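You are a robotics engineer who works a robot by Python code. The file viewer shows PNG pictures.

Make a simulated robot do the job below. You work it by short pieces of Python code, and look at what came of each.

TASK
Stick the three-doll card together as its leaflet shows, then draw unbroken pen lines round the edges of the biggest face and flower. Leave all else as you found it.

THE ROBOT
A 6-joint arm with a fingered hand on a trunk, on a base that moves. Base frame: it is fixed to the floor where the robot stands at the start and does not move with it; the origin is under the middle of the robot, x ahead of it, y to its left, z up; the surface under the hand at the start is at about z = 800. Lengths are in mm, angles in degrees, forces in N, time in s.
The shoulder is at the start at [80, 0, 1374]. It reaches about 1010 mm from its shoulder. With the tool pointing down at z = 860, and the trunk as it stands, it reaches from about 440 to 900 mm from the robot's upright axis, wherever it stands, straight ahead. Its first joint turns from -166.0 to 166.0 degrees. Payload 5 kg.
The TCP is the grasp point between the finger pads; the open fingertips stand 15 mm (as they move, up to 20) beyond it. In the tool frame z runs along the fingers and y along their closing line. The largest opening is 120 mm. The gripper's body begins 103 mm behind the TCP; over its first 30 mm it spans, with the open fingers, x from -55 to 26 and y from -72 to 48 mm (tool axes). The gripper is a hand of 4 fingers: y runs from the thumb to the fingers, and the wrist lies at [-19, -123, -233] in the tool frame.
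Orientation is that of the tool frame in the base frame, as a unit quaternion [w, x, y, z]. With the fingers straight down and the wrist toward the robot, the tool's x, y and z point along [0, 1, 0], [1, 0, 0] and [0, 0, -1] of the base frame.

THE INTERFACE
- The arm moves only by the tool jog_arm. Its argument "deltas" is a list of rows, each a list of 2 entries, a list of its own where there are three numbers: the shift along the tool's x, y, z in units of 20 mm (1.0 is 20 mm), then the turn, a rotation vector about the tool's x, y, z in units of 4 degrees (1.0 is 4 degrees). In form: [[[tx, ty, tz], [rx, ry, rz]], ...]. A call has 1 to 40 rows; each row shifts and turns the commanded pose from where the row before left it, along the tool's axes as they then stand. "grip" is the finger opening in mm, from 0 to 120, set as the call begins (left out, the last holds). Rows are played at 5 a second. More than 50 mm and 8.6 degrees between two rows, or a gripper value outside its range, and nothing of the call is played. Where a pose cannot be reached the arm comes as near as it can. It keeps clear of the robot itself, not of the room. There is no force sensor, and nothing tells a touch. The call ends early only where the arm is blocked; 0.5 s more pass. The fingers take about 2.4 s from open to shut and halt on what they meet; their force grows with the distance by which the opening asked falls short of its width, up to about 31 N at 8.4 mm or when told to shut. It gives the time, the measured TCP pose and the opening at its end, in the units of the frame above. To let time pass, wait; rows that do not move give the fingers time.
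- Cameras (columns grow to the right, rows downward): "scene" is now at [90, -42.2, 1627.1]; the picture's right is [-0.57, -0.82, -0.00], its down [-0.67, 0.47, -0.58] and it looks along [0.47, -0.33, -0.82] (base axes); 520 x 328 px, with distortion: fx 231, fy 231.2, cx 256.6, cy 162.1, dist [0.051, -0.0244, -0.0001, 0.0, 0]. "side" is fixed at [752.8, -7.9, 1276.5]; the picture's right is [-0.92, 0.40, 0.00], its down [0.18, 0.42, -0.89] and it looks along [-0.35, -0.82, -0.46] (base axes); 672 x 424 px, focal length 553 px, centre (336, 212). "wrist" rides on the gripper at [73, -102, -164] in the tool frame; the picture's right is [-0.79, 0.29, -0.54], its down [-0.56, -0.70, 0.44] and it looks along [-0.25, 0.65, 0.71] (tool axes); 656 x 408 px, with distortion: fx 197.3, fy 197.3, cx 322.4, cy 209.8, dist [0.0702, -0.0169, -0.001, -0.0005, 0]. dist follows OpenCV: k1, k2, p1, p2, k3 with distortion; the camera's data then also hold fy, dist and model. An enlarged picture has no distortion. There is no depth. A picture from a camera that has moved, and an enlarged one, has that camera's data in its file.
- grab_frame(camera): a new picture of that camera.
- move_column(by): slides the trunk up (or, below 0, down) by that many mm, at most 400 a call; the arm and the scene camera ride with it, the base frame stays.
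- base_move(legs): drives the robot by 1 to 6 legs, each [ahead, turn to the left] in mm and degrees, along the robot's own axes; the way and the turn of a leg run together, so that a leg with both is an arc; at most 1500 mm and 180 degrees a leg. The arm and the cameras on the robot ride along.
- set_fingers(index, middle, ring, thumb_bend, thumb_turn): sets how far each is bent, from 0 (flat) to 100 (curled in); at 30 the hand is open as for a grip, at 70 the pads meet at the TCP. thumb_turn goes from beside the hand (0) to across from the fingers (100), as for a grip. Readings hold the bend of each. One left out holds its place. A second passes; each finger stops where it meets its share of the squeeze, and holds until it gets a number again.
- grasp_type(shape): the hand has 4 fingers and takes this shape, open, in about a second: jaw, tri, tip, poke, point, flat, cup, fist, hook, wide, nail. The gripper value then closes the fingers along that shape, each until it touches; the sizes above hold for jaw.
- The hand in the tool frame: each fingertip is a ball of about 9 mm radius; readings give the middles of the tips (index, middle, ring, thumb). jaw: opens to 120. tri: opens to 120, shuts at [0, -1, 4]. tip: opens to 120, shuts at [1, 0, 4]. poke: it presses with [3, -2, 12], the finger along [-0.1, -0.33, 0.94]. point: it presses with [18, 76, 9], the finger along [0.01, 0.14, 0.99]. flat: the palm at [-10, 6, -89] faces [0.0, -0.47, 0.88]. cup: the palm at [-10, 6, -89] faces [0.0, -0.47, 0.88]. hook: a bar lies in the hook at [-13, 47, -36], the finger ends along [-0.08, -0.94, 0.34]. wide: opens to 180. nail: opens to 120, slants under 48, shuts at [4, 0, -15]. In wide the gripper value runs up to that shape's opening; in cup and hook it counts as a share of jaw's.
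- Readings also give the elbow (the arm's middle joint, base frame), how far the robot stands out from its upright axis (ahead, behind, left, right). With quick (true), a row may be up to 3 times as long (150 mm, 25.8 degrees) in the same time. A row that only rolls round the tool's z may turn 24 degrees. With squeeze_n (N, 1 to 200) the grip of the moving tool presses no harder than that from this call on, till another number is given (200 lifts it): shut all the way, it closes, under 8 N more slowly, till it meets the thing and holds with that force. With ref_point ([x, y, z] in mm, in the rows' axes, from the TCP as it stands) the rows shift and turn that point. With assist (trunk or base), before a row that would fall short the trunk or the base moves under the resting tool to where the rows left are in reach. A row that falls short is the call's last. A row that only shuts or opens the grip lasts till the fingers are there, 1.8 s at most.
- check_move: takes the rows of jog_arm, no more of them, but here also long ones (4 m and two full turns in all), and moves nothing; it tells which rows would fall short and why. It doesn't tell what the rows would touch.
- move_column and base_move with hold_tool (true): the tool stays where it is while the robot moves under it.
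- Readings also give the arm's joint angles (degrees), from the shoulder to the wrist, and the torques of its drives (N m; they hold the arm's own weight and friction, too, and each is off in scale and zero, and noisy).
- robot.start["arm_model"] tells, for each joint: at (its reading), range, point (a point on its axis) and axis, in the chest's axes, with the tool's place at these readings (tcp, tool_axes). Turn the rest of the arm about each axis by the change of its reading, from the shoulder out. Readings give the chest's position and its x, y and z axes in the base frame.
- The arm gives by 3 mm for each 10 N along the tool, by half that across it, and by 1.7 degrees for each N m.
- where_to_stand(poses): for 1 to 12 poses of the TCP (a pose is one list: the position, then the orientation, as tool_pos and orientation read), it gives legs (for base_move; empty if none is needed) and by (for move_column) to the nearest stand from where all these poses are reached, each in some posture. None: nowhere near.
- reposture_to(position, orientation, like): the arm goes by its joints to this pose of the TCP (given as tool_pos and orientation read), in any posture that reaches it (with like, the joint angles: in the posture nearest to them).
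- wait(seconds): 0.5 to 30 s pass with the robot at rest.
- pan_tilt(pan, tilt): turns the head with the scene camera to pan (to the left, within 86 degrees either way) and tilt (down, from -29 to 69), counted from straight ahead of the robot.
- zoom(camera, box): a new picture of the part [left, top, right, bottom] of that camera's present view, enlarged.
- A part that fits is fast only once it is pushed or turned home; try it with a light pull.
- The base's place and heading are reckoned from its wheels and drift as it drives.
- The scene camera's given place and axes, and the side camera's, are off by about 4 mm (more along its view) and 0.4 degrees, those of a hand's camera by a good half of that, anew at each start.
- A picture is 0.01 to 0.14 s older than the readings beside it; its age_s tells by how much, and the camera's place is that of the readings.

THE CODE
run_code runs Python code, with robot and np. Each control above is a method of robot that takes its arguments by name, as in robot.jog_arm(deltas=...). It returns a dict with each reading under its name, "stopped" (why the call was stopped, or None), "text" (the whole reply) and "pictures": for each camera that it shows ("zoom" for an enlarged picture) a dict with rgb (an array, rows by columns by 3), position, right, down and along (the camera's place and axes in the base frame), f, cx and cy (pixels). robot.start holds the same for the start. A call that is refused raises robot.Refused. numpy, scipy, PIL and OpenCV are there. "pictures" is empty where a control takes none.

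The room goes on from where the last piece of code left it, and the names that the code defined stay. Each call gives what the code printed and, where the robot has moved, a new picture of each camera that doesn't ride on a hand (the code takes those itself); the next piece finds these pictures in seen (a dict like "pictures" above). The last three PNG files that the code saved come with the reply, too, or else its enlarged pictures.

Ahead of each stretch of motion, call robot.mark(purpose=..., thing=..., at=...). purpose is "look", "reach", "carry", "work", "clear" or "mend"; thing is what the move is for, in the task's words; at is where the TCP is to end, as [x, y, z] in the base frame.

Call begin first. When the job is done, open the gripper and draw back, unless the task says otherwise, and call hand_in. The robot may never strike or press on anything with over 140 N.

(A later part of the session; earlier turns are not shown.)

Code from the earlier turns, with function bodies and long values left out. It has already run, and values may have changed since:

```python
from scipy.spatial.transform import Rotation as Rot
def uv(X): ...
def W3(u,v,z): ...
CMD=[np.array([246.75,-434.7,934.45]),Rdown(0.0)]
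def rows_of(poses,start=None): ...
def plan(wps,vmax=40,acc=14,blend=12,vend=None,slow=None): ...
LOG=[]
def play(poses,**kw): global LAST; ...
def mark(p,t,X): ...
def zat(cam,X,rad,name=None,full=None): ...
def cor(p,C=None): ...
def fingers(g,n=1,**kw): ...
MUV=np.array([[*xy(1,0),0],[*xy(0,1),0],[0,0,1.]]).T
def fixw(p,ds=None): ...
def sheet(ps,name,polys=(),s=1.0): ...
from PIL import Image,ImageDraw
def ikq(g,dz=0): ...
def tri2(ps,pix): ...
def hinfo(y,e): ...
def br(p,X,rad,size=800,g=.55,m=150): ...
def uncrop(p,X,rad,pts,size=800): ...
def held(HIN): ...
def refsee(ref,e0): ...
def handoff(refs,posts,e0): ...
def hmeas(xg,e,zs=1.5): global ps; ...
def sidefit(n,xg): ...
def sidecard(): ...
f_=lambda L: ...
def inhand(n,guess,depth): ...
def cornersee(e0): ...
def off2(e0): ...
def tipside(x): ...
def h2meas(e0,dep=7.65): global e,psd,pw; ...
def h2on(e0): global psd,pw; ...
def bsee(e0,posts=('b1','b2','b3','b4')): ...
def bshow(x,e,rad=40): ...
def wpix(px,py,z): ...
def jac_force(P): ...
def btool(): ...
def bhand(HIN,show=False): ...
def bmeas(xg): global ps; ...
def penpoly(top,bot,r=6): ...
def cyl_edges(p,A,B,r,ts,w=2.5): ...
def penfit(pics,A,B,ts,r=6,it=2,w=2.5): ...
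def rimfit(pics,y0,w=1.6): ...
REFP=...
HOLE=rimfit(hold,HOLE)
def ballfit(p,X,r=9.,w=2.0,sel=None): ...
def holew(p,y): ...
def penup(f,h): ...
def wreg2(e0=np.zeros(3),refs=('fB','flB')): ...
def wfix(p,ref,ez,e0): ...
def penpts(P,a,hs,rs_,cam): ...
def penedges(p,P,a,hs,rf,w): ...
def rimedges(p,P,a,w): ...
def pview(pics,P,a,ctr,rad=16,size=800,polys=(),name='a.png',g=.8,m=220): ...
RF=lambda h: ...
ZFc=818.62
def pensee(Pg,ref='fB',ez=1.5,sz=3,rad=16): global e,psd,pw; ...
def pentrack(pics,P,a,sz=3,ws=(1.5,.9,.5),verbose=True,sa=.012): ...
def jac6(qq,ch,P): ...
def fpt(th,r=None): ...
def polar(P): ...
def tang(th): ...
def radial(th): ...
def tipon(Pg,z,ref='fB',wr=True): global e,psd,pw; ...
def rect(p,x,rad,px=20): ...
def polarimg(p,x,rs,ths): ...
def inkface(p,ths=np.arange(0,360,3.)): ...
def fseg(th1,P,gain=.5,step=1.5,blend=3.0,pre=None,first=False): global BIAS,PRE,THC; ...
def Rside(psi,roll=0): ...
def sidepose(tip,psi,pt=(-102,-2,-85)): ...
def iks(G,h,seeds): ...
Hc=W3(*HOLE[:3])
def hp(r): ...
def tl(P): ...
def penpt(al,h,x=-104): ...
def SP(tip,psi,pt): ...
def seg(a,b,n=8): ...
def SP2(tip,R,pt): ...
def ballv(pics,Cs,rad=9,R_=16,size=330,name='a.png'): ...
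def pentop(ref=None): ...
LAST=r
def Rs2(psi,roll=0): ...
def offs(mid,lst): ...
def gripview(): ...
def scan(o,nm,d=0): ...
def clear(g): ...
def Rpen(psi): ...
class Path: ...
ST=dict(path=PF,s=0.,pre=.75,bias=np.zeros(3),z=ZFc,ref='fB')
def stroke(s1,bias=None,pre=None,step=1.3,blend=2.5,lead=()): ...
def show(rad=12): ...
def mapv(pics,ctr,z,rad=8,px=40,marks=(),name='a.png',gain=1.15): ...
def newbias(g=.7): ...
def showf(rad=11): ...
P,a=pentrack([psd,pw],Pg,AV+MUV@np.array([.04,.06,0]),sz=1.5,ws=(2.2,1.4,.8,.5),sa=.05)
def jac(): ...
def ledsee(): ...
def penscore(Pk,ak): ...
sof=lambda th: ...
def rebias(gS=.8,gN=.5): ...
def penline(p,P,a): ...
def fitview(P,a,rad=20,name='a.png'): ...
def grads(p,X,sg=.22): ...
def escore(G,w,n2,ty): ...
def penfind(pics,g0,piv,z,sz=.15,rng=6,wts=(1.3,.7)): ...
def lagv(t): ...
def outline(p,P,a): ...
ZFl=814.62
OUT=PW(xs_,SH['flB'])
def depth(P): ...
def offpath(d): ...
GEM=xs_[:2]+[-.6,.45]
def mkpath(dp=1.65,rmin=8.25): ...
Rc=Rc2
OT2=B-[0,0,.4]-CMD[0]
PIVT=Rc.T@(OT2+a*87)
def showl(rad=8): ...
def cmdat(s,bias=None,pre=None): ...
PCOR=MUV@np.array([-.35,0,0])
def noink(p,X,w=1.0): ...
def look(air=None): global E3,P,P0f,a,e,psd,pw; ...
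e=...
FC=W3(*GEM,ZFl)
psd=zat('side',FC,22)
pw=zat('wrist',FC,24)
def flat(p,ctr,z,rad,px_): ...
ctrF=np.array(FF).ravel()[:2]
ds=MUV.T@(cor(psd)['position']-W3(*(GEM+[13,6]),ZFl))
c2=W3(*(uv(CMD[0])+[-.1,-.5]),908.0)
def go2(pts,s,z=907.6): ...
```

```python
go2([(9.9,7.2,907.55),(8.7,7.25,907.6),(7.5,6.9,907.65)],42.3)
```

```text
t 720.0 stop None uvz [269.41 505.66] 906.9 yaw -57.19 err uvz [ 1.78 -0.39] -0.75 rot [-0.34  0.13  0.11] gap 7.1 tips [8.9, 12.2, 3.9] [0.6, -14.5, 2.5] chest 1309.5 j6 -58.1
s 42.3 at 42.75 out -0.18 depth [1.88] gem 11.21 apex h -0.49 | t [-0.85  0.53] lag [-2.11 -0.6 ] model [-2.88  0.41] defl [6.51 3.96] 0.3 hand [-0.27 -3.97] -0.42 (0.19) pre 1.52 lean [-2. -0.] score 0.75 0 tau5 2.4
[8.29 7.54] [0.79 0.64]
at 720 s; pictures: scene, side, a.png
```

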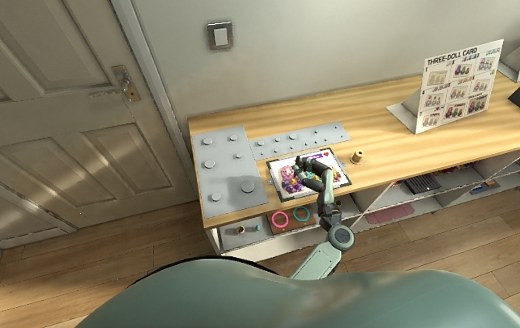

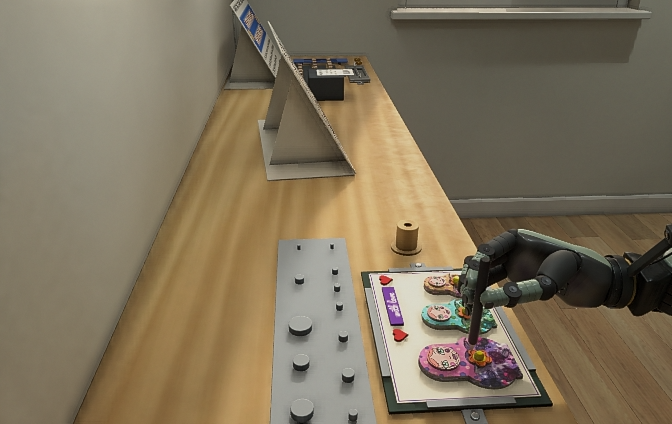

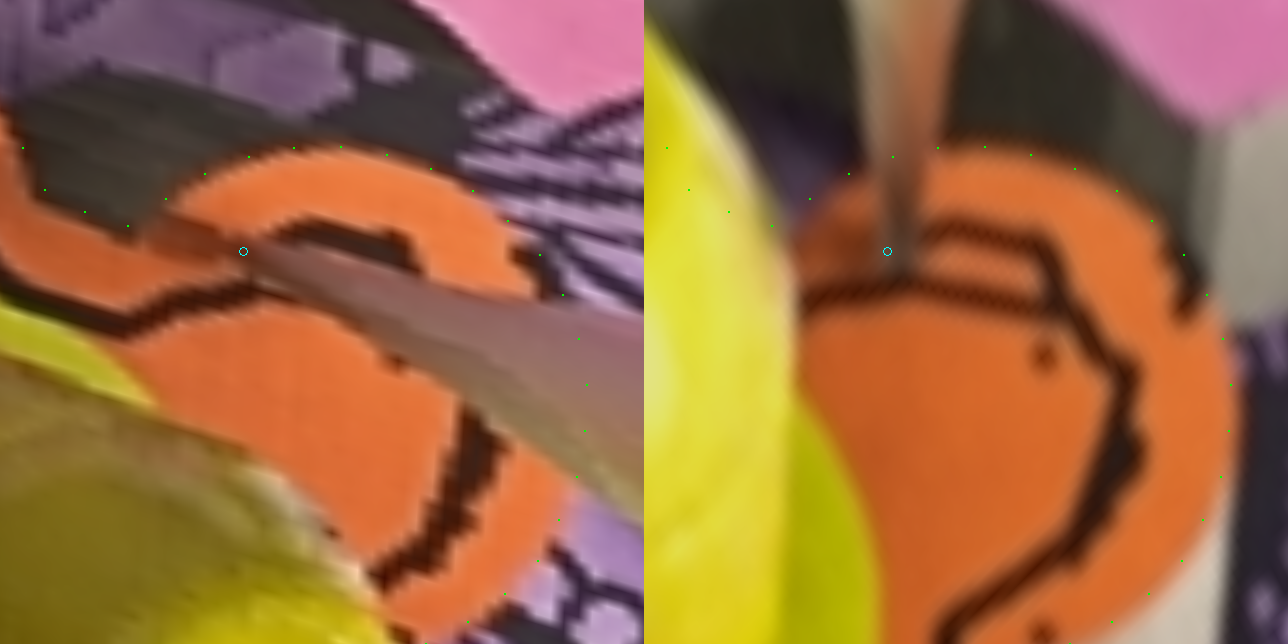

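```python
Q=[W3(*(GEM+np.array(p[:2])),p[2]) for p in [(6.8,6.2,907.7),(6.1,5.5,907.75),(6.1,5.5,907.75),(6.2,5.6,911),(6.5,6,920),(7,6.5,928)]]
mark('work','pen line round the biggest flower',Q[-1]);play([(q,Rc) for q in Q])
psd=zat('side',FC,22);pw=zat('wrist',FC,24);fixw(pw,np.r_[MUV@e,0,0,0])
mapv([psd,pw],GEM,ZFl,rad=17,px=20,marks=[(OUT[::2],'lime',.5)])
```

```text
t 721.6 stop None uvz [266.98 505.34] 927.6 yaw -57.19 err uvz [-0.15 -0.31] -0.4 rot [-0.34  0.13  0.11] gap 6.4 tips [8.9, 12.2, 3.9] [0.6, -14.5, 2.5] chest 1309.5 j6 -58.3
at 722 s; pictures: scene, side, a.png
```

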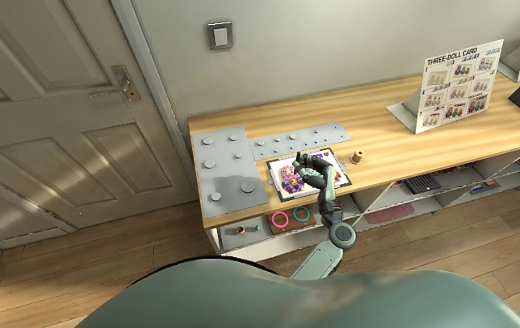

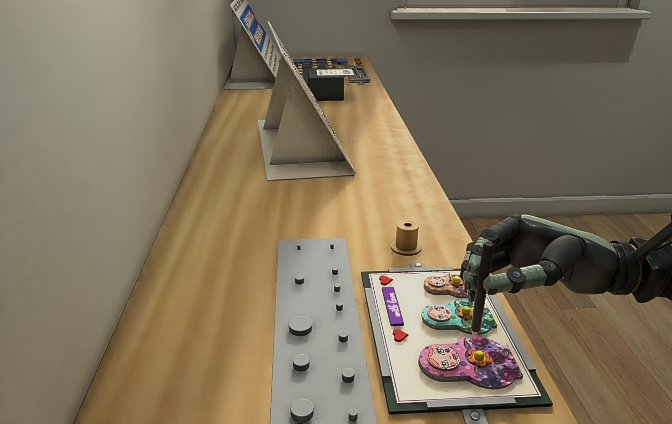

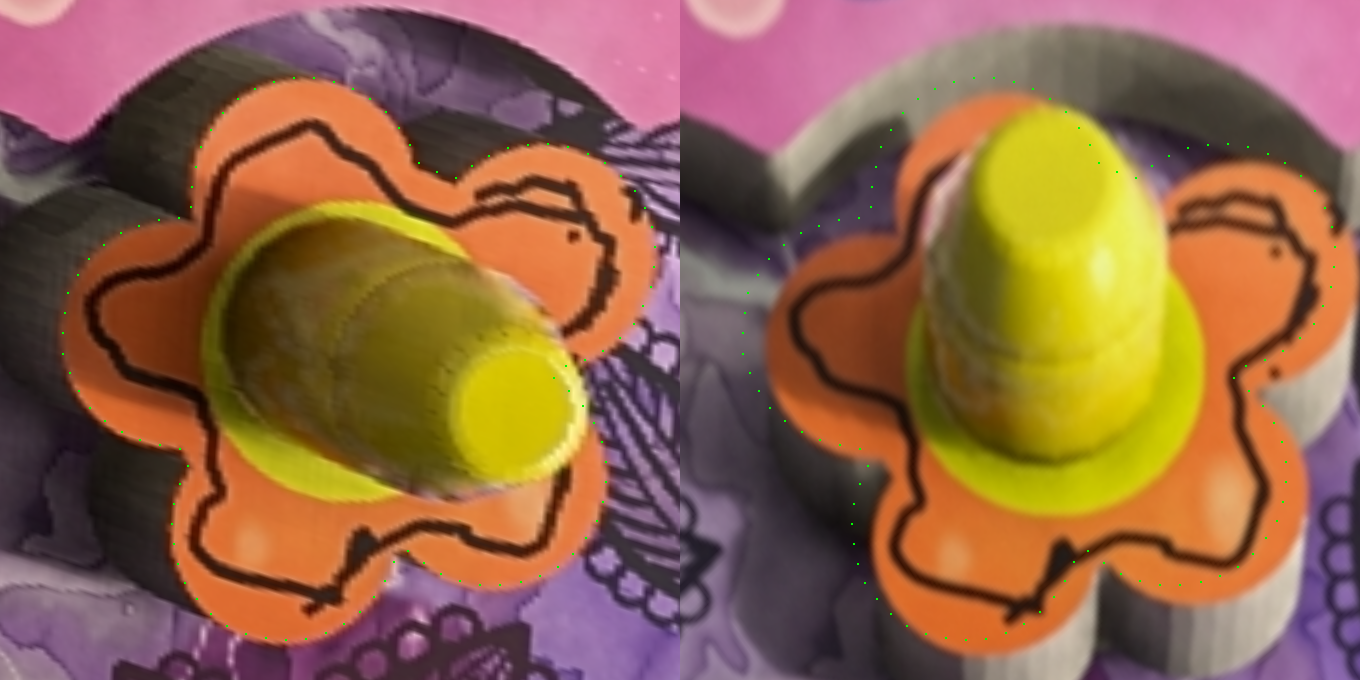

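```python
g0=W3(*(uv(CMD[0])+[.6,1.0]),CMD[0][2]-94.2)
p1_=zat('side',g0+[0,0,8],16);p2_=zat('wrist',g0+[0,0,3],20);fixw(p2_,np.r_[MUV@e,0,0,0])
Pa,aa,sc,s2=penfind([p1_,p2_],g0,CMD[0]+CMD[1]@PIVT,g0[2],sz=1.,rng=3);Pa=Pa+PCOR;print(uv(Pa)-GEM,Pa[2],'tip-cmd',uv(Pa)-uv(CMD[0]),Pa[2]-CMD[0][2],np.degrees(uv(aa)),sc,s2)
print(HOLE,Hc)
ps=zat('side',Pa+[0,0,65],80,'b.png');pc=zat('scene',Pa+[0,0,65],80,'c.png')
```

```text
[7.98 6.54] 834.3244693561542 tip-cmd [0.98 0.04] -93.67553064384583 [-2.94  1.18] 0.7313152866104223 0.638433288298569
[547.74 533.92 843.61   6.79] [ 322.88 -693.43  843.61]
at 722 s; pictures: 3832_zoom.png, 3834_zoom.png, 3836_zoom.png
```

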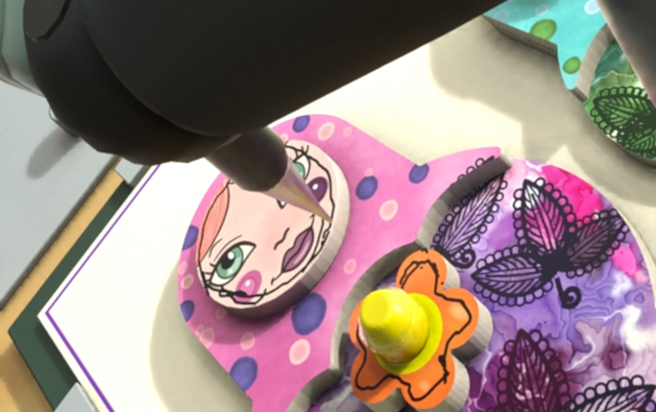

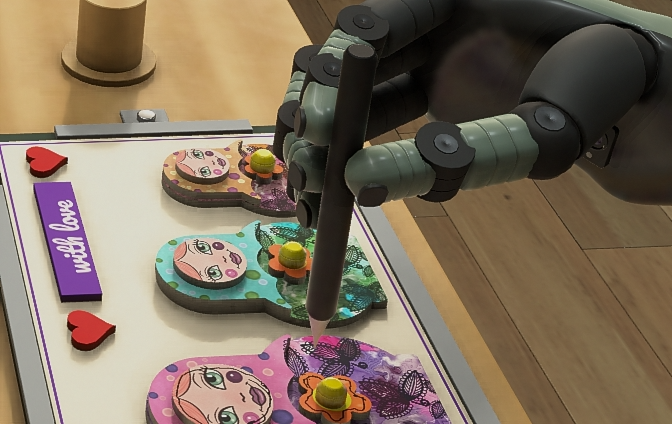

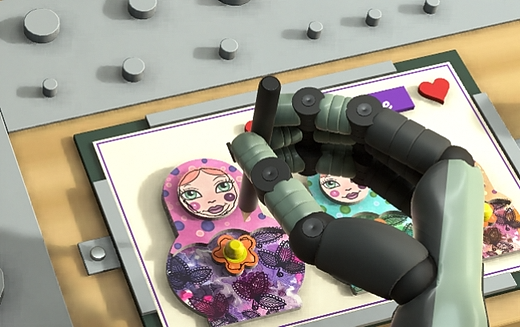

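```python
Tp,r1=tri2([ps,pc],[(358,48),(270,83)]);Tt,r2=tri2([ps,pc],[(316,347),(246.5,221)])
print(uv(Tp),Tp[2],r1,uv(Tt),Tt[2],r2,uv(Pa),Pa[2]);ax_=(Tp-Pa)/np.linalg.norm(Tp-Pa);print(np.degrees(uv(ax_)),np.linalg.norm(Tp-Pa))
tipT=Rc.T@(W3(*(uv(CMD[0])+[.8,.5]),CMD[0][2]-94.)-CMD[0]);axT=Rc.T@(W3(np.radians(-2.6),np.radians(.5),1));axT/=np.linalg.norm(axT);print(tipT,axT)
def Rpen(psi):
    R=Rside(psi);a_=R@axT;w=np.cross(a_,[0,0,1.]);return Rot.from_rotvec(w/np.linalg.norm(w)*np.arcsin(np.linalg.norm(w))).as_matrix()@R
for psi in (-5,-10,-15,-20,-25):
    R=Rpen(psi)
    for z in (865,806):
        g=(W3(HOLE[0],HOLE[1],z)-R@tipT,R);print(psi,z,ikq(g))
print(LAST['joint angles'],[j['range'] for j in robot.start['arm_model']['joints']] if 'joints' in robot.start['arm_model'] else robot.start['arm_model'].keys())
for c_,R_,r_ in LOG[-400:]:
    if abs(uv(c_)[0]-548)<12 and c_[2]<915:print(r_['time'],uv(c_).round(1),c_[2].round(1),np.round(uv(R_[:,2]),2),R_[2].round(2),r_['finger_gap'],r_['chest position'][2],np.round(r_['joint angles']))
```

```text
[262.92 508.63] 973.5068077577282 [np.float64(0.47), np.float64(0.47)] [268.   506.06] 835.4740825487004 [np.float64(0.92), np.float64(0.92)] [268.11 505.68] 834.3244693561542
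[-2.13  1.21] 139.31028312595032
[-93.08 -10.73   7.61] [ 0.99  0.09 -0.05]
-5 865 (array([ 85.,  21.,   0.,  75.,  83., -34.,   4.]), np.float64(0.0))
-5 806 (array([ 85.,  22.,   0.,  64.,  98., -34., -15.]), np.float64(0.0))
-10 865 (array([ 87.,  23.,   0.,  71.,  86., -41.,   0.]), np.float64(0.0))
-10 806 (array([ 87.,  25.,   0.,  59.,  98., -41., -16.]), np.float64(0.0))
-15 865 (array([ 88.,  27.,   0.,  66.,  89., -47.,  -3.]), np.float64(0.0))
-15 806 (array([ 88.,  28.,   0.,  53.,  99., -48., -18.]), np.float64(0.0))
-20 865 (array([ 90.,  30.,   0.,  60.,  91., -53.,  -6.]), np.float64(0.0))
-20 806 (array([ 90.,  33.,   0.,  45., 100., -54., -21.]), np.float64(0.0))
-25 865 (array([ 90.,  34.,   0.,  53.,  93., -59., -10.]), np.float64(0.0))
-25 806 (array([ 90.,  39.,   0.,  34., 101., -61., -26.]), np.float64(0.0))
[81.6, -3.0, 0.0, 101.4, 85.4, -58.3, 0.7] dict_keys(['at', 'range', 'point', 'axis', 'slides', 'tcp', 'tool_axes'])
429.7 [556.1 688. ] 812.7 [0.02 0.02] [-0.    0.03 -1.  ] 18.1 1239.7 [ 65.  63.   0.  25.   4. -50.  -7.]
430.9 [557.4 686.5] 800.0 [0.02 0.02] [-0.    0.03 -1.  ] 18.1 1239.7 [ 65.  65.   0.  20.   4. -46.  -7.]
431.5 [557.  686.8] 798.5 [0.02 0.02] [-0.    0.03 -1.  ] 18.1 1239.7 [ 65.  65.   0.  18.   4. -45.  -7.]
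432.6 [557.  686.8] 798.5 [0.02 0.02] [-0.    0.03 -1.  ] 13.1 1239.7 [ 65.  65.   0.  18.   4. -45.  -7.]
434.3 [557.  686.8] 801.5 [0.02 0.02] [-0.    0.03 -1.  ] 0.2 1239.7 [ 65.  64.   0.  21.   4. -47.  -7.]
437.9 [547.1 687.3] 797.3 [0.02 0.02] [-0.    0.03 -1.  ] 0.2 1239.7 [ 64.  61.   0.  28.   4. -50.  -6.]
439.4 [538.6 690. ] 797.3 [0.02 0.02] [-0.    0.03 -1.  ] 0.2 1240.4 [ 64.  59.   0.  32.   3. -52.  -5.]
441.0 [545.2 687.9] 799.3 [0.02 0.02] [-0.    0.03 -1.  ] 0.2 1240.2 [ 64.  60.   0.  30.   4. -51.  -6.]
441.8 [545.2 687.9] 806.6 [0.02 0.02] [-0.    0.03 -1.  ] 0.2 1240.2 [ 64.  60.   0.  31.   3. -53.  -6.]
443.0 [536.3 704.7] 809.3 [0.04 0.05] [-0.    0.06 -1.  ] 16.5 1241.3 [ 64.  62.   0.  27.  12. -50. -18.]
567.7 [547.6 531.3] 865.5 [0. 0.] [-0.  0. -1.] 26.1 1309.5 [ 78.  43.   0.  63.  23. -77. -39.]
569.6 [547.6 531.3] 865.5 [0. 0.] [-0.  0. -1.] 0.5 1309.5 [ 78.  43.   0.  63.  23. -77. -39.]
570.3 [547.6 531.3] 865.5 [0. 0.] [-0.  0. -1.] 0.4 1309.5 [ 78.  43.   0.  63.  23. -77. -39.]
571.8 [546.2 528.8] 879.1 [0.04 0.07] [-0.02  0.08 -1.  ] 0.4 1309.5 [ 79.  40.   0.  70.  25. -76. -39.]
600.2 [545.2 526.6] 864.7 [0.07 0.12] [-0.02  0.14 -0.99] 0.0 1309.5 [ 80.  37.   0.  71.  28. -72. -41.]
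601.6 [545.2 526.6] 864.7 [0.07 0.12] [-0.02  0.14 -0.99] 47.5 1309.5 [ 80.  37.   0.  71.  28. -72. -41.]
632.6 [552.2 531.8] 897.4 [-0.26  0.97] [ 1.    0.07 -0.01] 69.4 1309.5 [ 88.  30.   0.  49. 103. -49. -21.]
634.4 [551.6 533.3] 896.1 [-0.26  0.97] [ 1.    0.07 -0.01] 25.3 1309.5 [ 88.  30.   0.  49. 103. -49. -21.]
636.7 [551.6 533.3] 896.1 [-0.26  0.97] [ 1.    0.07 -0.01] 7.5 1309.5 [ 88.  30.   0.  49. 103. -49. -21.]
at 722 s; pictures: none, as the robot has not moved
```

```python
axT=Rc.T@(W3(np.radians(-2.4),np.radians(.9),1));axT/=np.linalg.norm(axT)
Rh=Rpen(-15)
def TP(u,v,z,R):return (W3(u,v,z)-R@tipT,R)
Rm=lambda f:Rot.from_rotvec(Rot.from_matrix(Rh@Rc.T).as_rotvec()*f).as_matrix()@Rc
wps=[TP(310,510,866,Rm(.15)),TP(520,531,868,Rm(.95)),TP(HOLE[0],HOLE[1],864,Rh),TP(HOLE[0],HOLE[1],850,Rh)]
pl=plan(wps,vmax=32,acc=8,blend=10,slow=(8,5));print(len(pl));print([(uv(p+R@tipT).round(0).tolist(),round((p+R@tipT)[2])) for p,R in pl])
print(robot.check_move(deltas=rows_of(pl))['text'][:300])
mark('carry','pen back to its holder',pl[-1][0]);play(pl+pl[-1:])
Pg=W3(HOLE[0],HOLE[1],850)
s1=zat('side',Pg,28);c1_=zat('scene',Pg,28);w1=zat('wrist',Pg,28);s2_=zat('side',Pg+[0,0,60],85);c2_=zat('scene',Pg+[0,0,60],85)
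sheet([s1,c1_,w1,s2_,c2_],'a.png')
```

```text
15
[([271.0, 506.0], 837), ([281.0, 507.0], 844), ([296.0, 509.0], 855), ([320.0, 511.0], 865), ([350.0, 514.0], 866), ([380.0, 517.0], 867), ([410.0, 520.0], 867), ([440.0, 523.0], 867), ([470.0, 526.0], 868), ([499.0, 529.0], 868), ([523.0, 531.0], 867), ([540.0, 533.0], 865), ([548.0, 534.0], 859), ([548.0, 534.0], 854), ([548.0, 534.0], 850)]
every row is in reach
fingertips at the last pose, as now bent (base frame): [[323.0, -706.0, 954.0], [322.0, -707.0, 931.0], [316.0, -704.0, 910.0], [324.0, -681.0, 944.0]]
t 724.9 stop None uvz [550.   531.03] 944.2 yaw -74.64 err uvz [-0.15 -0.07] 0.27 rot [-0.35 -0.28  0.26] gap 6.8 tips [5.5, 12.1, 4.1] [0.7, -13.1, 2.6] chest 1309.5 j6 -47.5
at 725 s; pictures: scene, side, a.png
```

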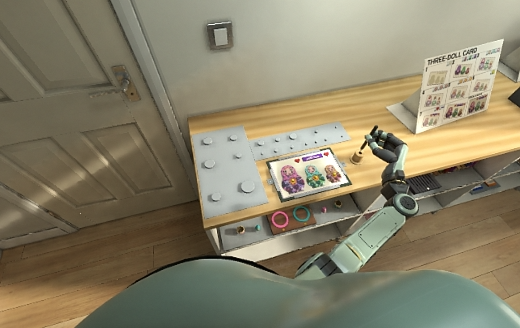

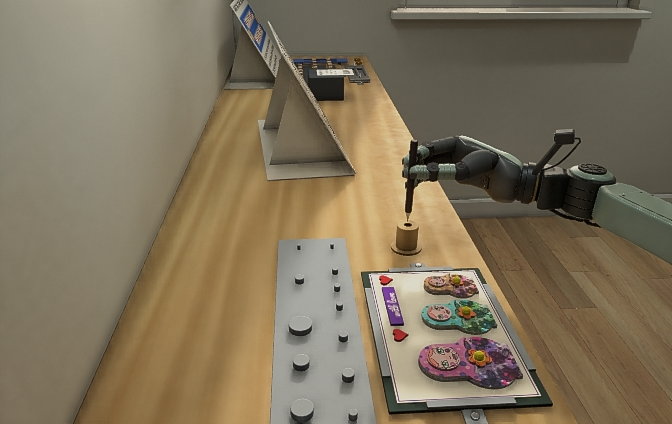

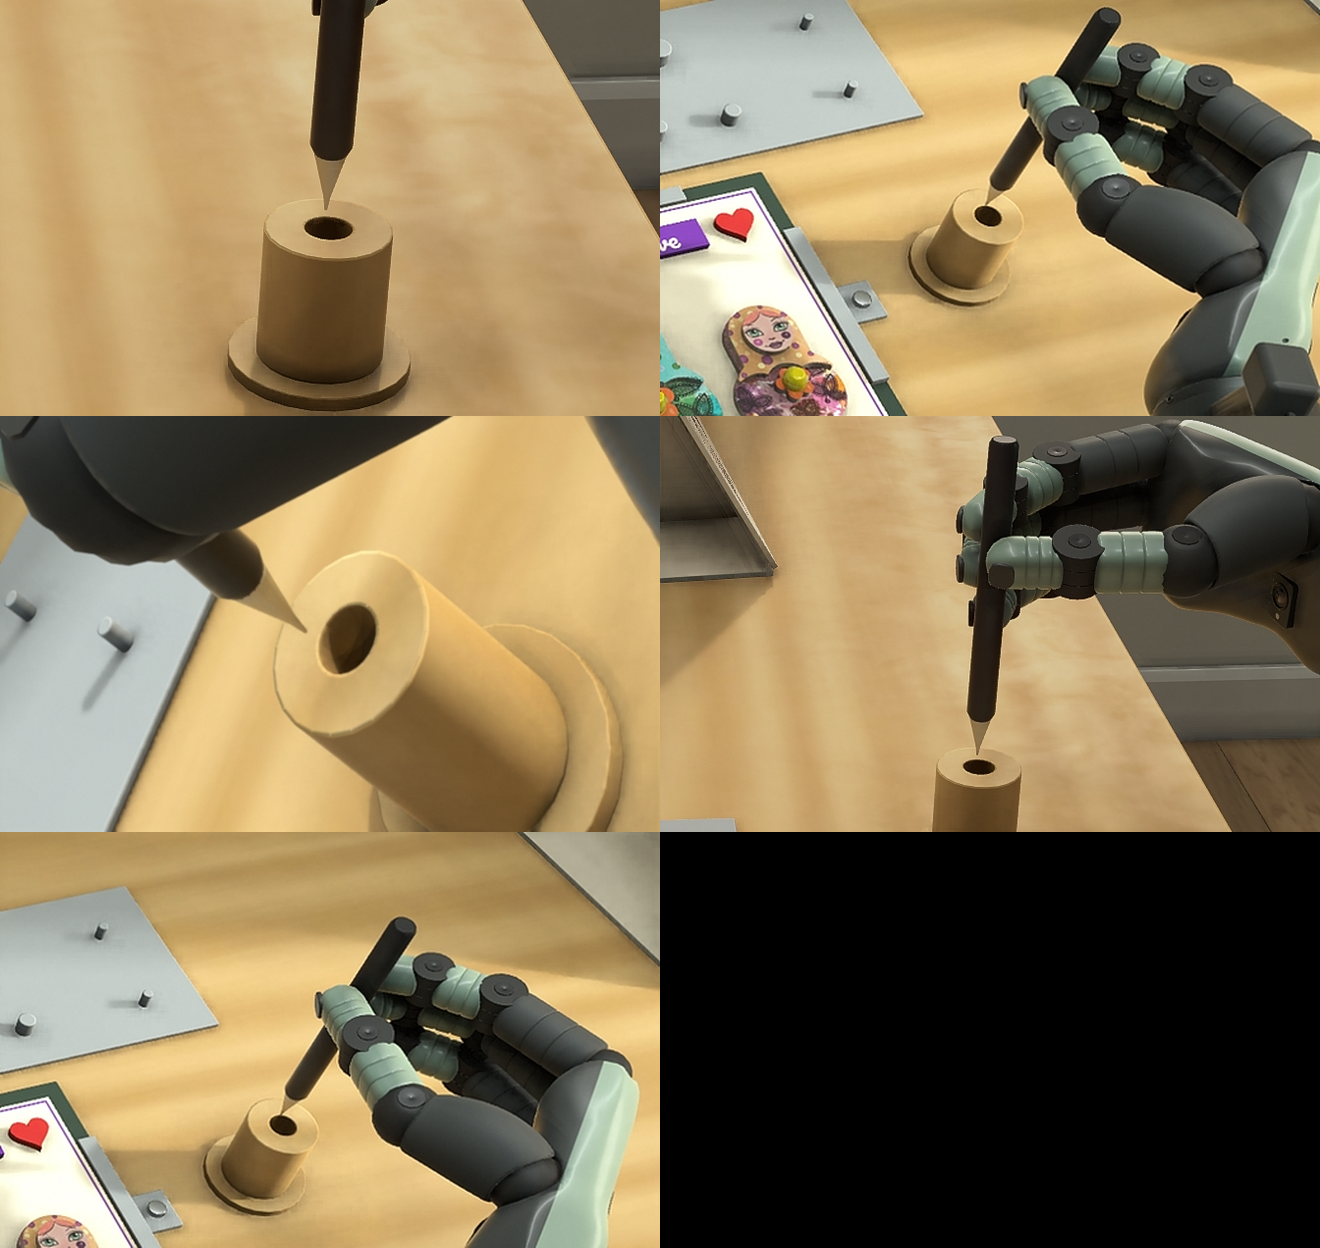

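```python
def S_(p,x,y):return (x*p['rgb'].shape[1]/660,y*p['rgb'].shape[0]/416)
fixw(w1)
Tt,r1=tri2([s1,c1_],[S_(s1,326,210),S_(c1_,987.5-660,205)]);Hh,r2=tri2([s1,c1_],[S_(s1,328.5,228),S_(c1_,987.5-660,215.5)]);Tp,r3=tri2([s2_,c2_],[S_(s2_,1004-660,440-416),S_(c2_,405,926-832)])
print(uv(Tt),Tt[2],r1,uv(Hh),Hh[2],r2,uv(Tp),Tp[2],r3);print('lean',np.degrees(uv(Tp-Tt)/138))
Tt2,r1=tri2([s1,w1],[S_(s1,326,210),S_(w1,307,631-416)]);Hh2,r2=tri2([s1,w1],[S_(s1,328.5,228),S_(w1,348,638.5-416)]);print(uv(Tt2-Hh2),(Tt2-Hh2)[2],r1,r2,uv(Tt-Hh),(Tt-Hh)[2])
```

```text
[545.44 535.73] 850.9288392002824 [np.float64(0.29), np.float64(0.29)] [547.41 534.06] 843.9395164487404 [np.float64(0.09), np.float64(0.09)] [549.6  533.46] 988.4239875272381 [np.float64(0.16), np.float64(0.16)]
lean [ 1.73 -0.94]
[-3.23  1.87] 7.5406222884705585 [np.float64(0.63), np.float64(0.63)] [np.float64(0.7), np.float64(0.7)] [-1.97  1.67] 6.989322751541977
at 725 s; pictures: none, as the robot has not moved
```

```python
tipN=W3(HOLE[0]-2.3,HOLE[1]+1.7,850.7);tipT=CMD[1].T@(tipN-CMD[0]);axT=CMD[1].T@W3(np.radians(1.7),np.radians(-.9),1);axT/=np.linalg.norm(axT)
Rh=Rpen(-15)
pl=plan([TP(HOLE[0],HOLE[1],843,Rh),TP(HOLE[0],HOLE[1],829,Rh)],vmax=7,acc=4,blend=2);print(len(pl))
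mark('carry','pen back to its holder',pl[-1][0]);play(pl+pl[-1:])
Pg=W3(HOLE[0],HOLE[1],846)
s1=zat('side',Pg,28);c1_=zat('scene',Pg,28);w1=zat('wrist',Pg,22);s2_=zat('side',Pg+[0,0,50],85);c2_=zat('scene',Pg+[0,0,50],85)
sheet([s1,c1_,w1,s2_],'a.png')
```

```text
5
t 726.3 stop None uvz [550.1  530.74] 922.1 yaw -74.53 err uvz [ 0.42 -0.12] -0.29 rot [-0.29 -0.18  0.26] gap 6.8 tips [5.5, 12.1, 4.1] [0.7, -13.1, 2.6] chest 1309.5 j6 -47.9
at 726 s; pictures: scene, side, a.png
```

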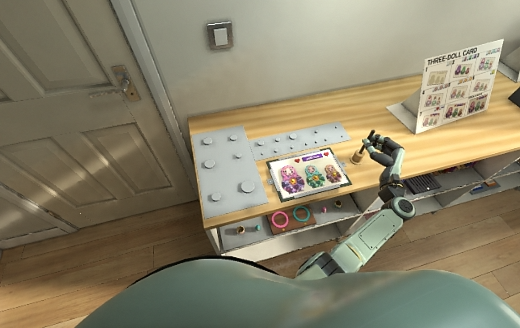

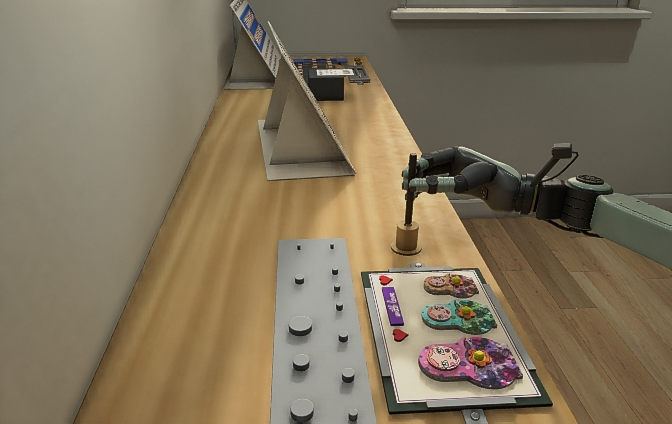

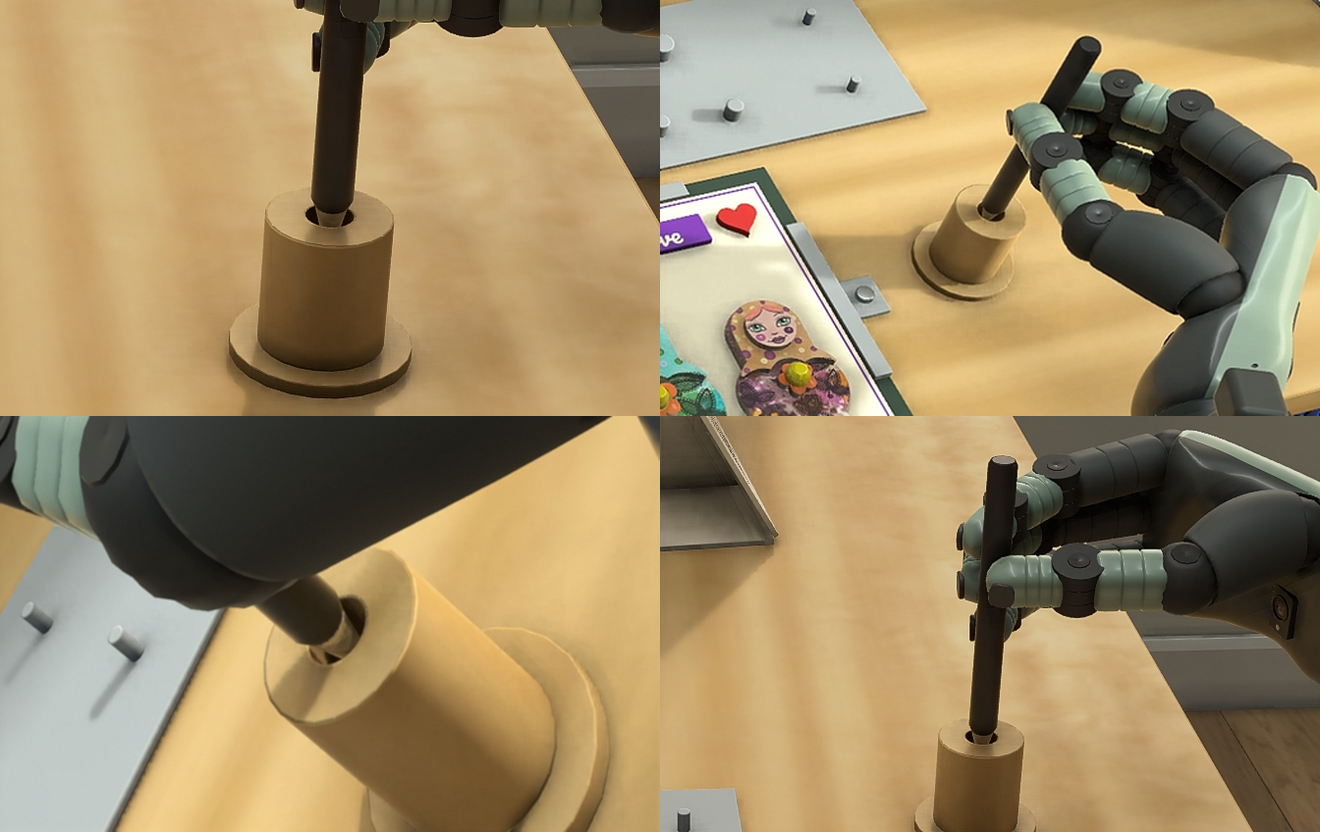

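```python
pl=plan([TP(HOLE[0],HOLE[1]+.6,826,Rh),TP(HOLE[0],HOLE[1]+.6,805.2,Rh)],vmax=6,acc=3,blend=1,vend=(4,2.5),slow=(3,2.5));print(len(pl))
mark('carry','pen back to its holder',pl[-1][0]);play(pl+pl[-1:]);print(LAST['joint torques'])
s1=zat('side',Pg,28);c1_=zat('scene',Pg,28);w1=zat('wrist',Pg,22);s2_=zat('side',Pg+[0,0,40],85);c2_=zat('scene',Pg+[0,0,40],85)
sheet([s1,c2_,w1,s2_],'a.png')
```

```text
8
t 728.1 stop None uvz [549.11 531.45] 899.1 yaw -74.53 err uvz [-0.57 -0.01] 0.51 rot [-0.29 -0.18  0.26] gap 6.7 tips [5.5, 12.1, 4.1] [0.7, -13.1, 2.6] chest 1309.5 j6 -48.5
[0.08, 30.21, -0.08, 11.3, 2.3, -0.38, -0.19]
at 728 s; pictures: scene, side, a.png
```

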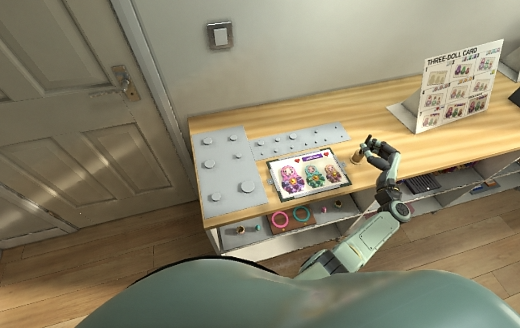

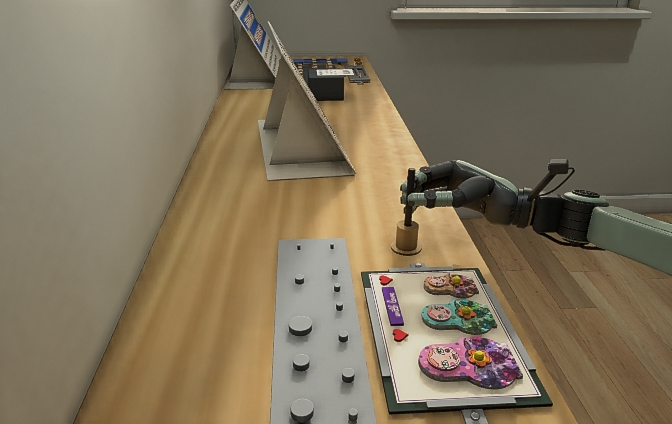

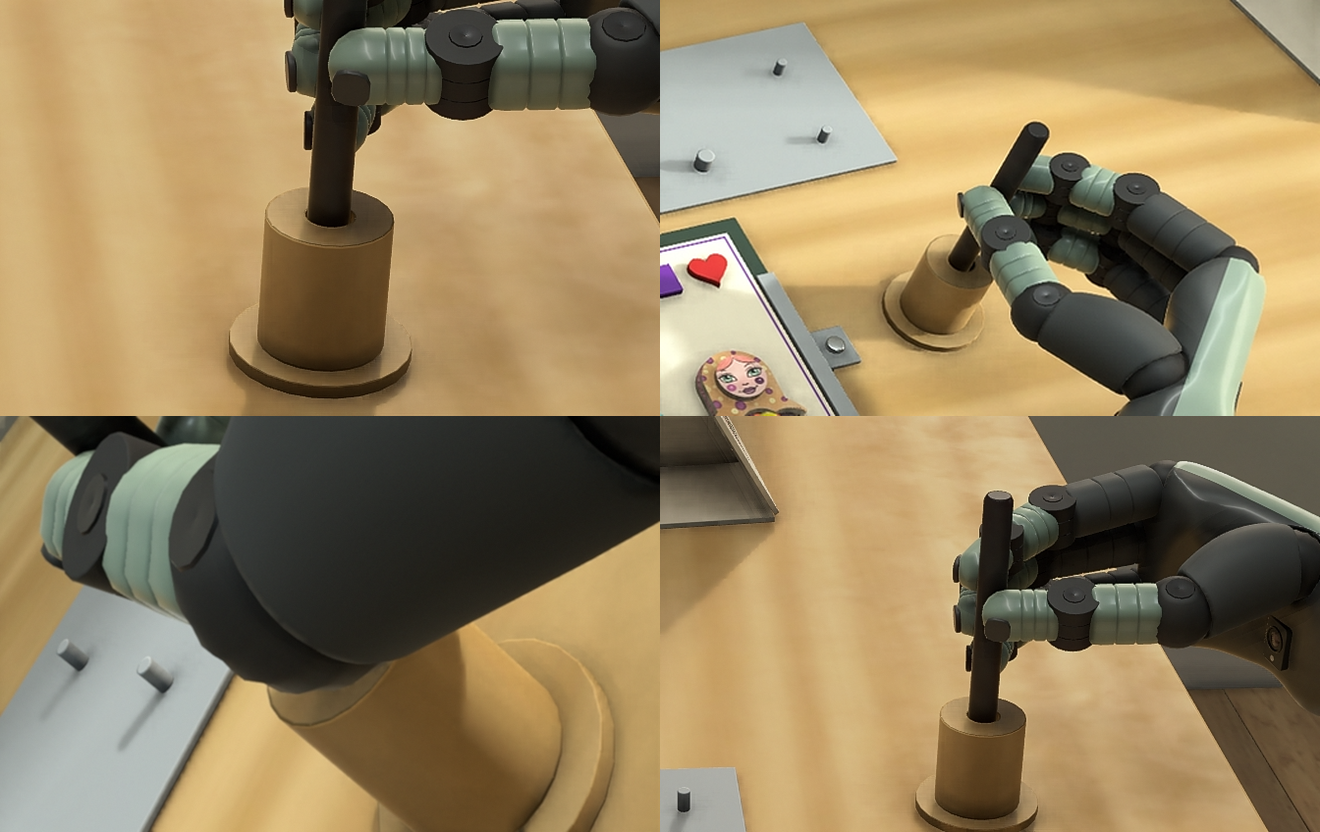

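```python
zt=CMD[1][:,2]*[1,1,0];zt/=np.linalg.norm(zt);p0_=CMD[0].copy();pe=p0_-zt*110+[0,0,90]
pl=plan([(p0_-zt*35+[0,0,10],Rh),(pe,Rh)],vmax=26,acc=7,blend=10)
print(ikq(pl[-1]),robot.check_move(deltas=rows_of(pl))['text'][:200])
mark('clear','pen in its holder',pe)
fingers(70,1)
print(LAST['finger_gap'],LAST['fingertips'])
s1=zat('side',Pg+[0,0,40],85);c1_=zat('scene',Pg+[0,0,40],85);sheet([s1,c1_],'a.png')
```

```text
(array([100.,  26.,   0.,  72.,  86., -59.,   1.]), np.float64(0.0)) every row is in reach
fingertips at the last pose, as now bent (base frame): [[214.0, -698.0, 996.0], [213.0, -698.0, 975.0], [207.0, -698.0, 955.0], [214.0, -674.0, 987.0]]
t 730.2 stop None uvz [549.01 531.42] 899.2 yaw -74.53 err uvz [-0.66 -0.04] 0.61 rot [-0.29 -0.18  0.26] gap 68.5 tips [8.0, 43.9, 4.2] [0.7, -44.7, 2.8] chest 1309.5 j6 -48.4
68.5 [[8.0, 43.9, 4.2], [-14.1, 43.6, 4.9], [-35.4, 43.9, -0.2], [0.7, -44.7, 2.8]]
at 730 s; pictures: scene, side, a.png
```

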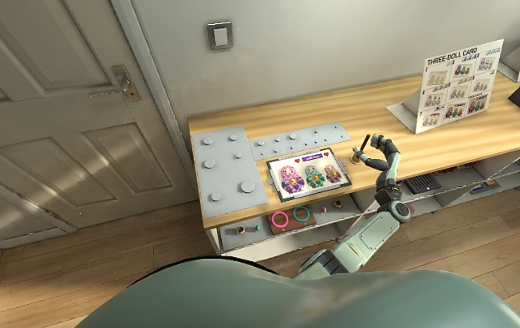

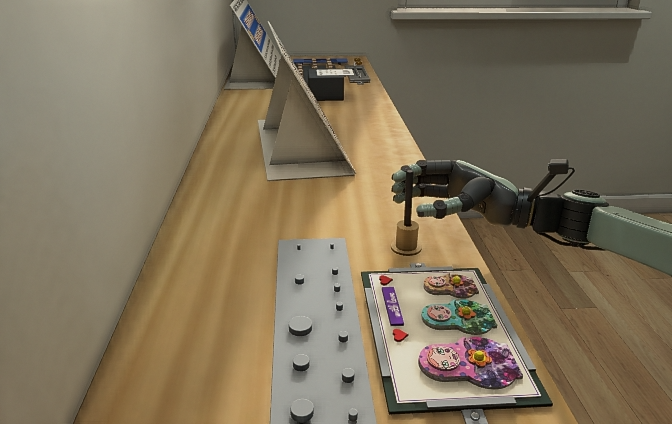

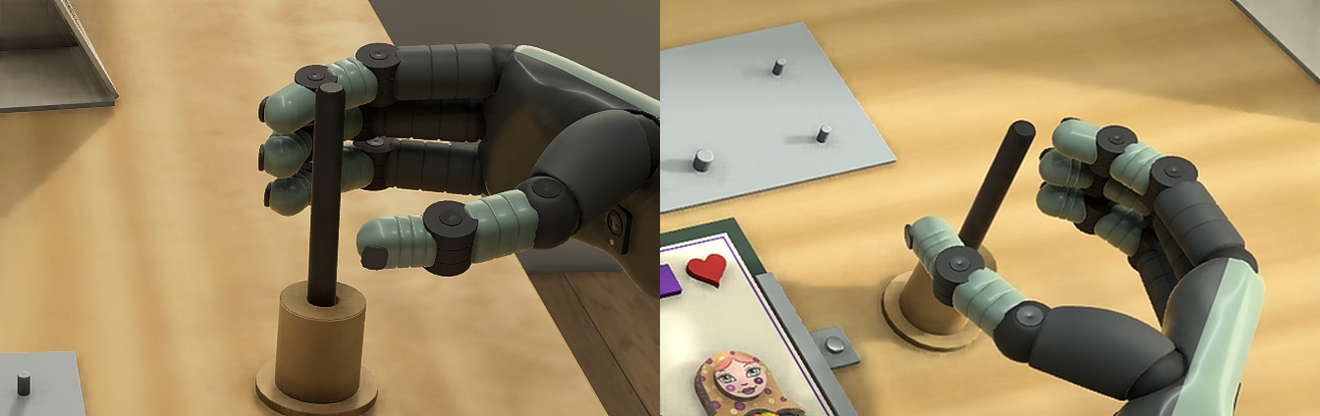

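```python
play(pl,grip=100)
CC=W3(350,530,810)
f1=zat('side',CC,115);f2=zat('scene',CC,110);f3=zat('side',Pg+[0,0,30],90)
sheet([f1,f2,f3,REFP['card'] if isinstance(REFP['card'],dict) else f1],'a.png')
Image.fromarray(np.vstack([robot.start['pictures']['side']['rgb'],robot.grab_frame(camera='side')['pictures']['side']['rgb']])).save('b.png')
```

```text
t 732.6 stop None uvz [577.37 425.33] 989.6 yaw -74.53 err uvz [-0.33  0.24] 1.01 rot [-0.29 -0.18  0.26] gap 98.0 tips [8.2, 59.2, 5.4] [-0.8, -60.0, 2.6] chest 1309.5 j6 -58.9
at 733 s; pictures: scene, side, a.png, b.png
```

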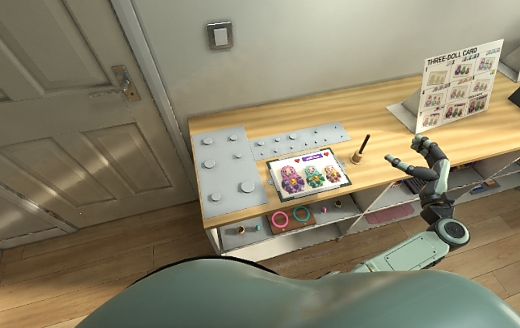

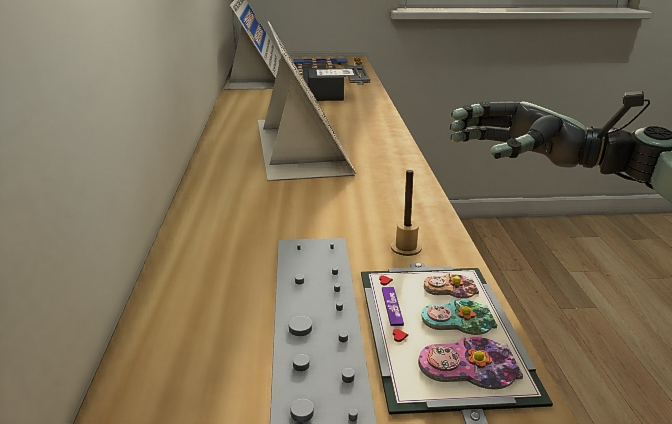

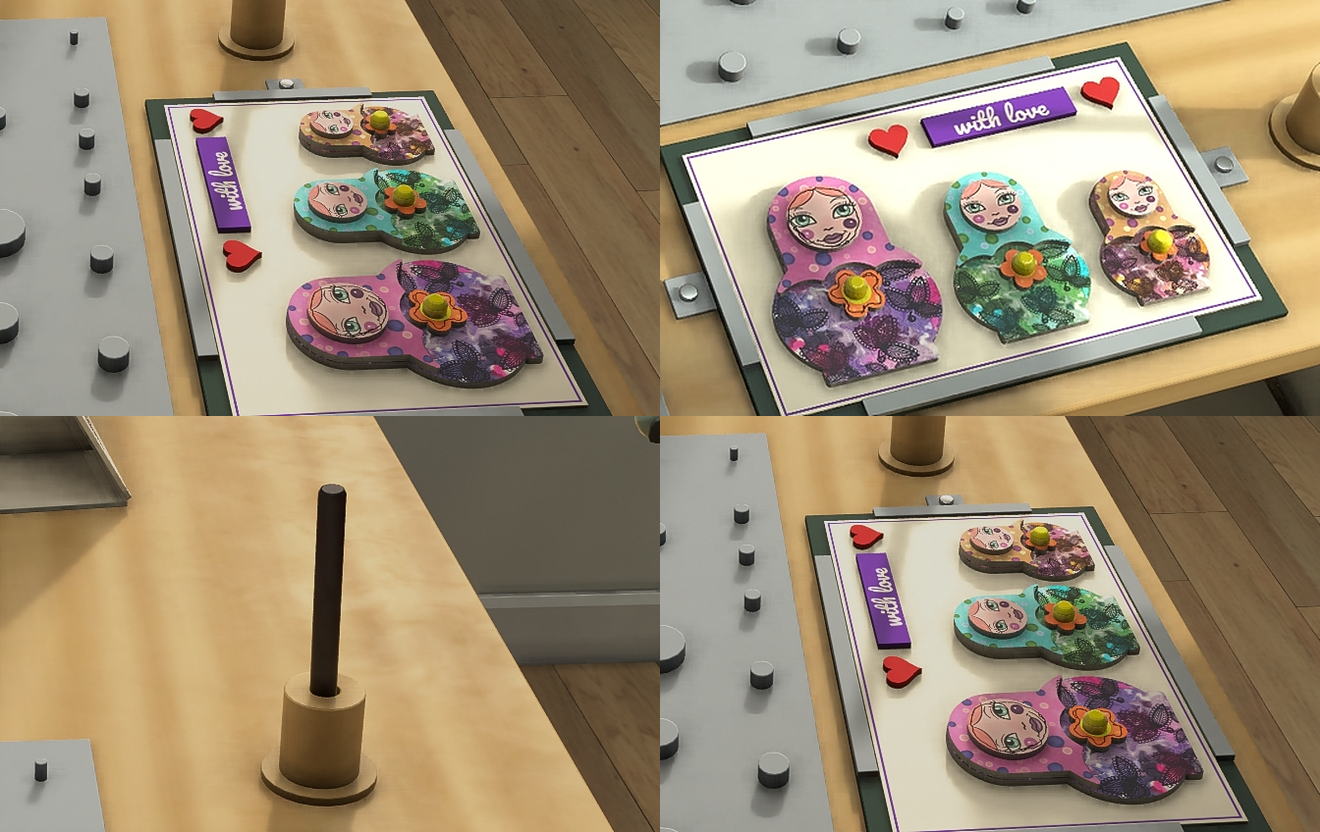

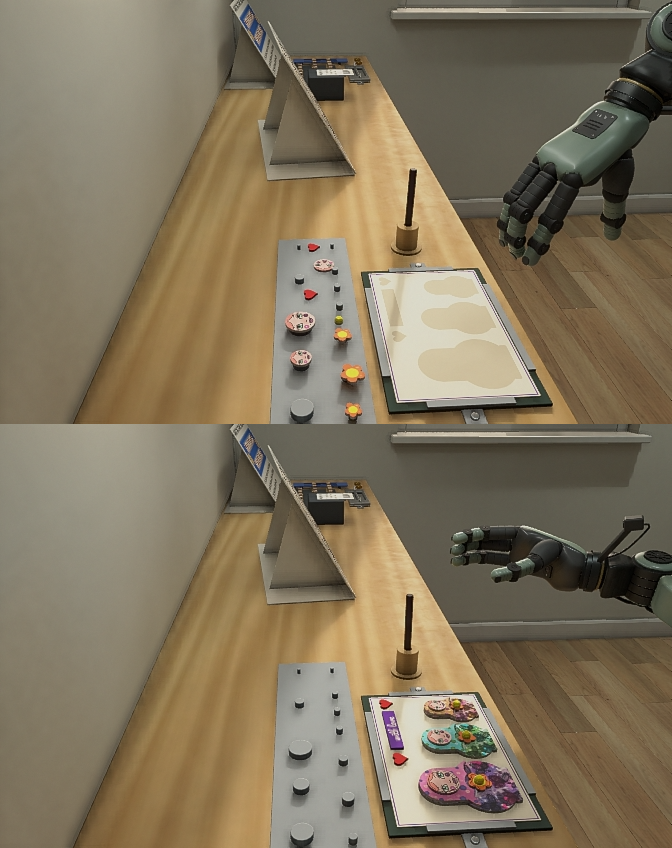

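```python
g1=zat('side',FC,22);mapv([REFP['side_fl'],g1],GEM,ZFl,rad=17,px=20,name='a.png')
g2=zat('side',W3(*ctrF,ZFc),26);mapv([g2],ctrF,ZFc,rad=22,px=26,name='b.png')
r=robot.zoom(camera='scene',box=[182,115,362,228]);Image.fromarray(r['pictures']['zoom']['rgb']).resize((1040,656),Image.LANCZOS).save('c.png')
```

```text
at 733 s; pictures: a.png, b.png, c.png
```

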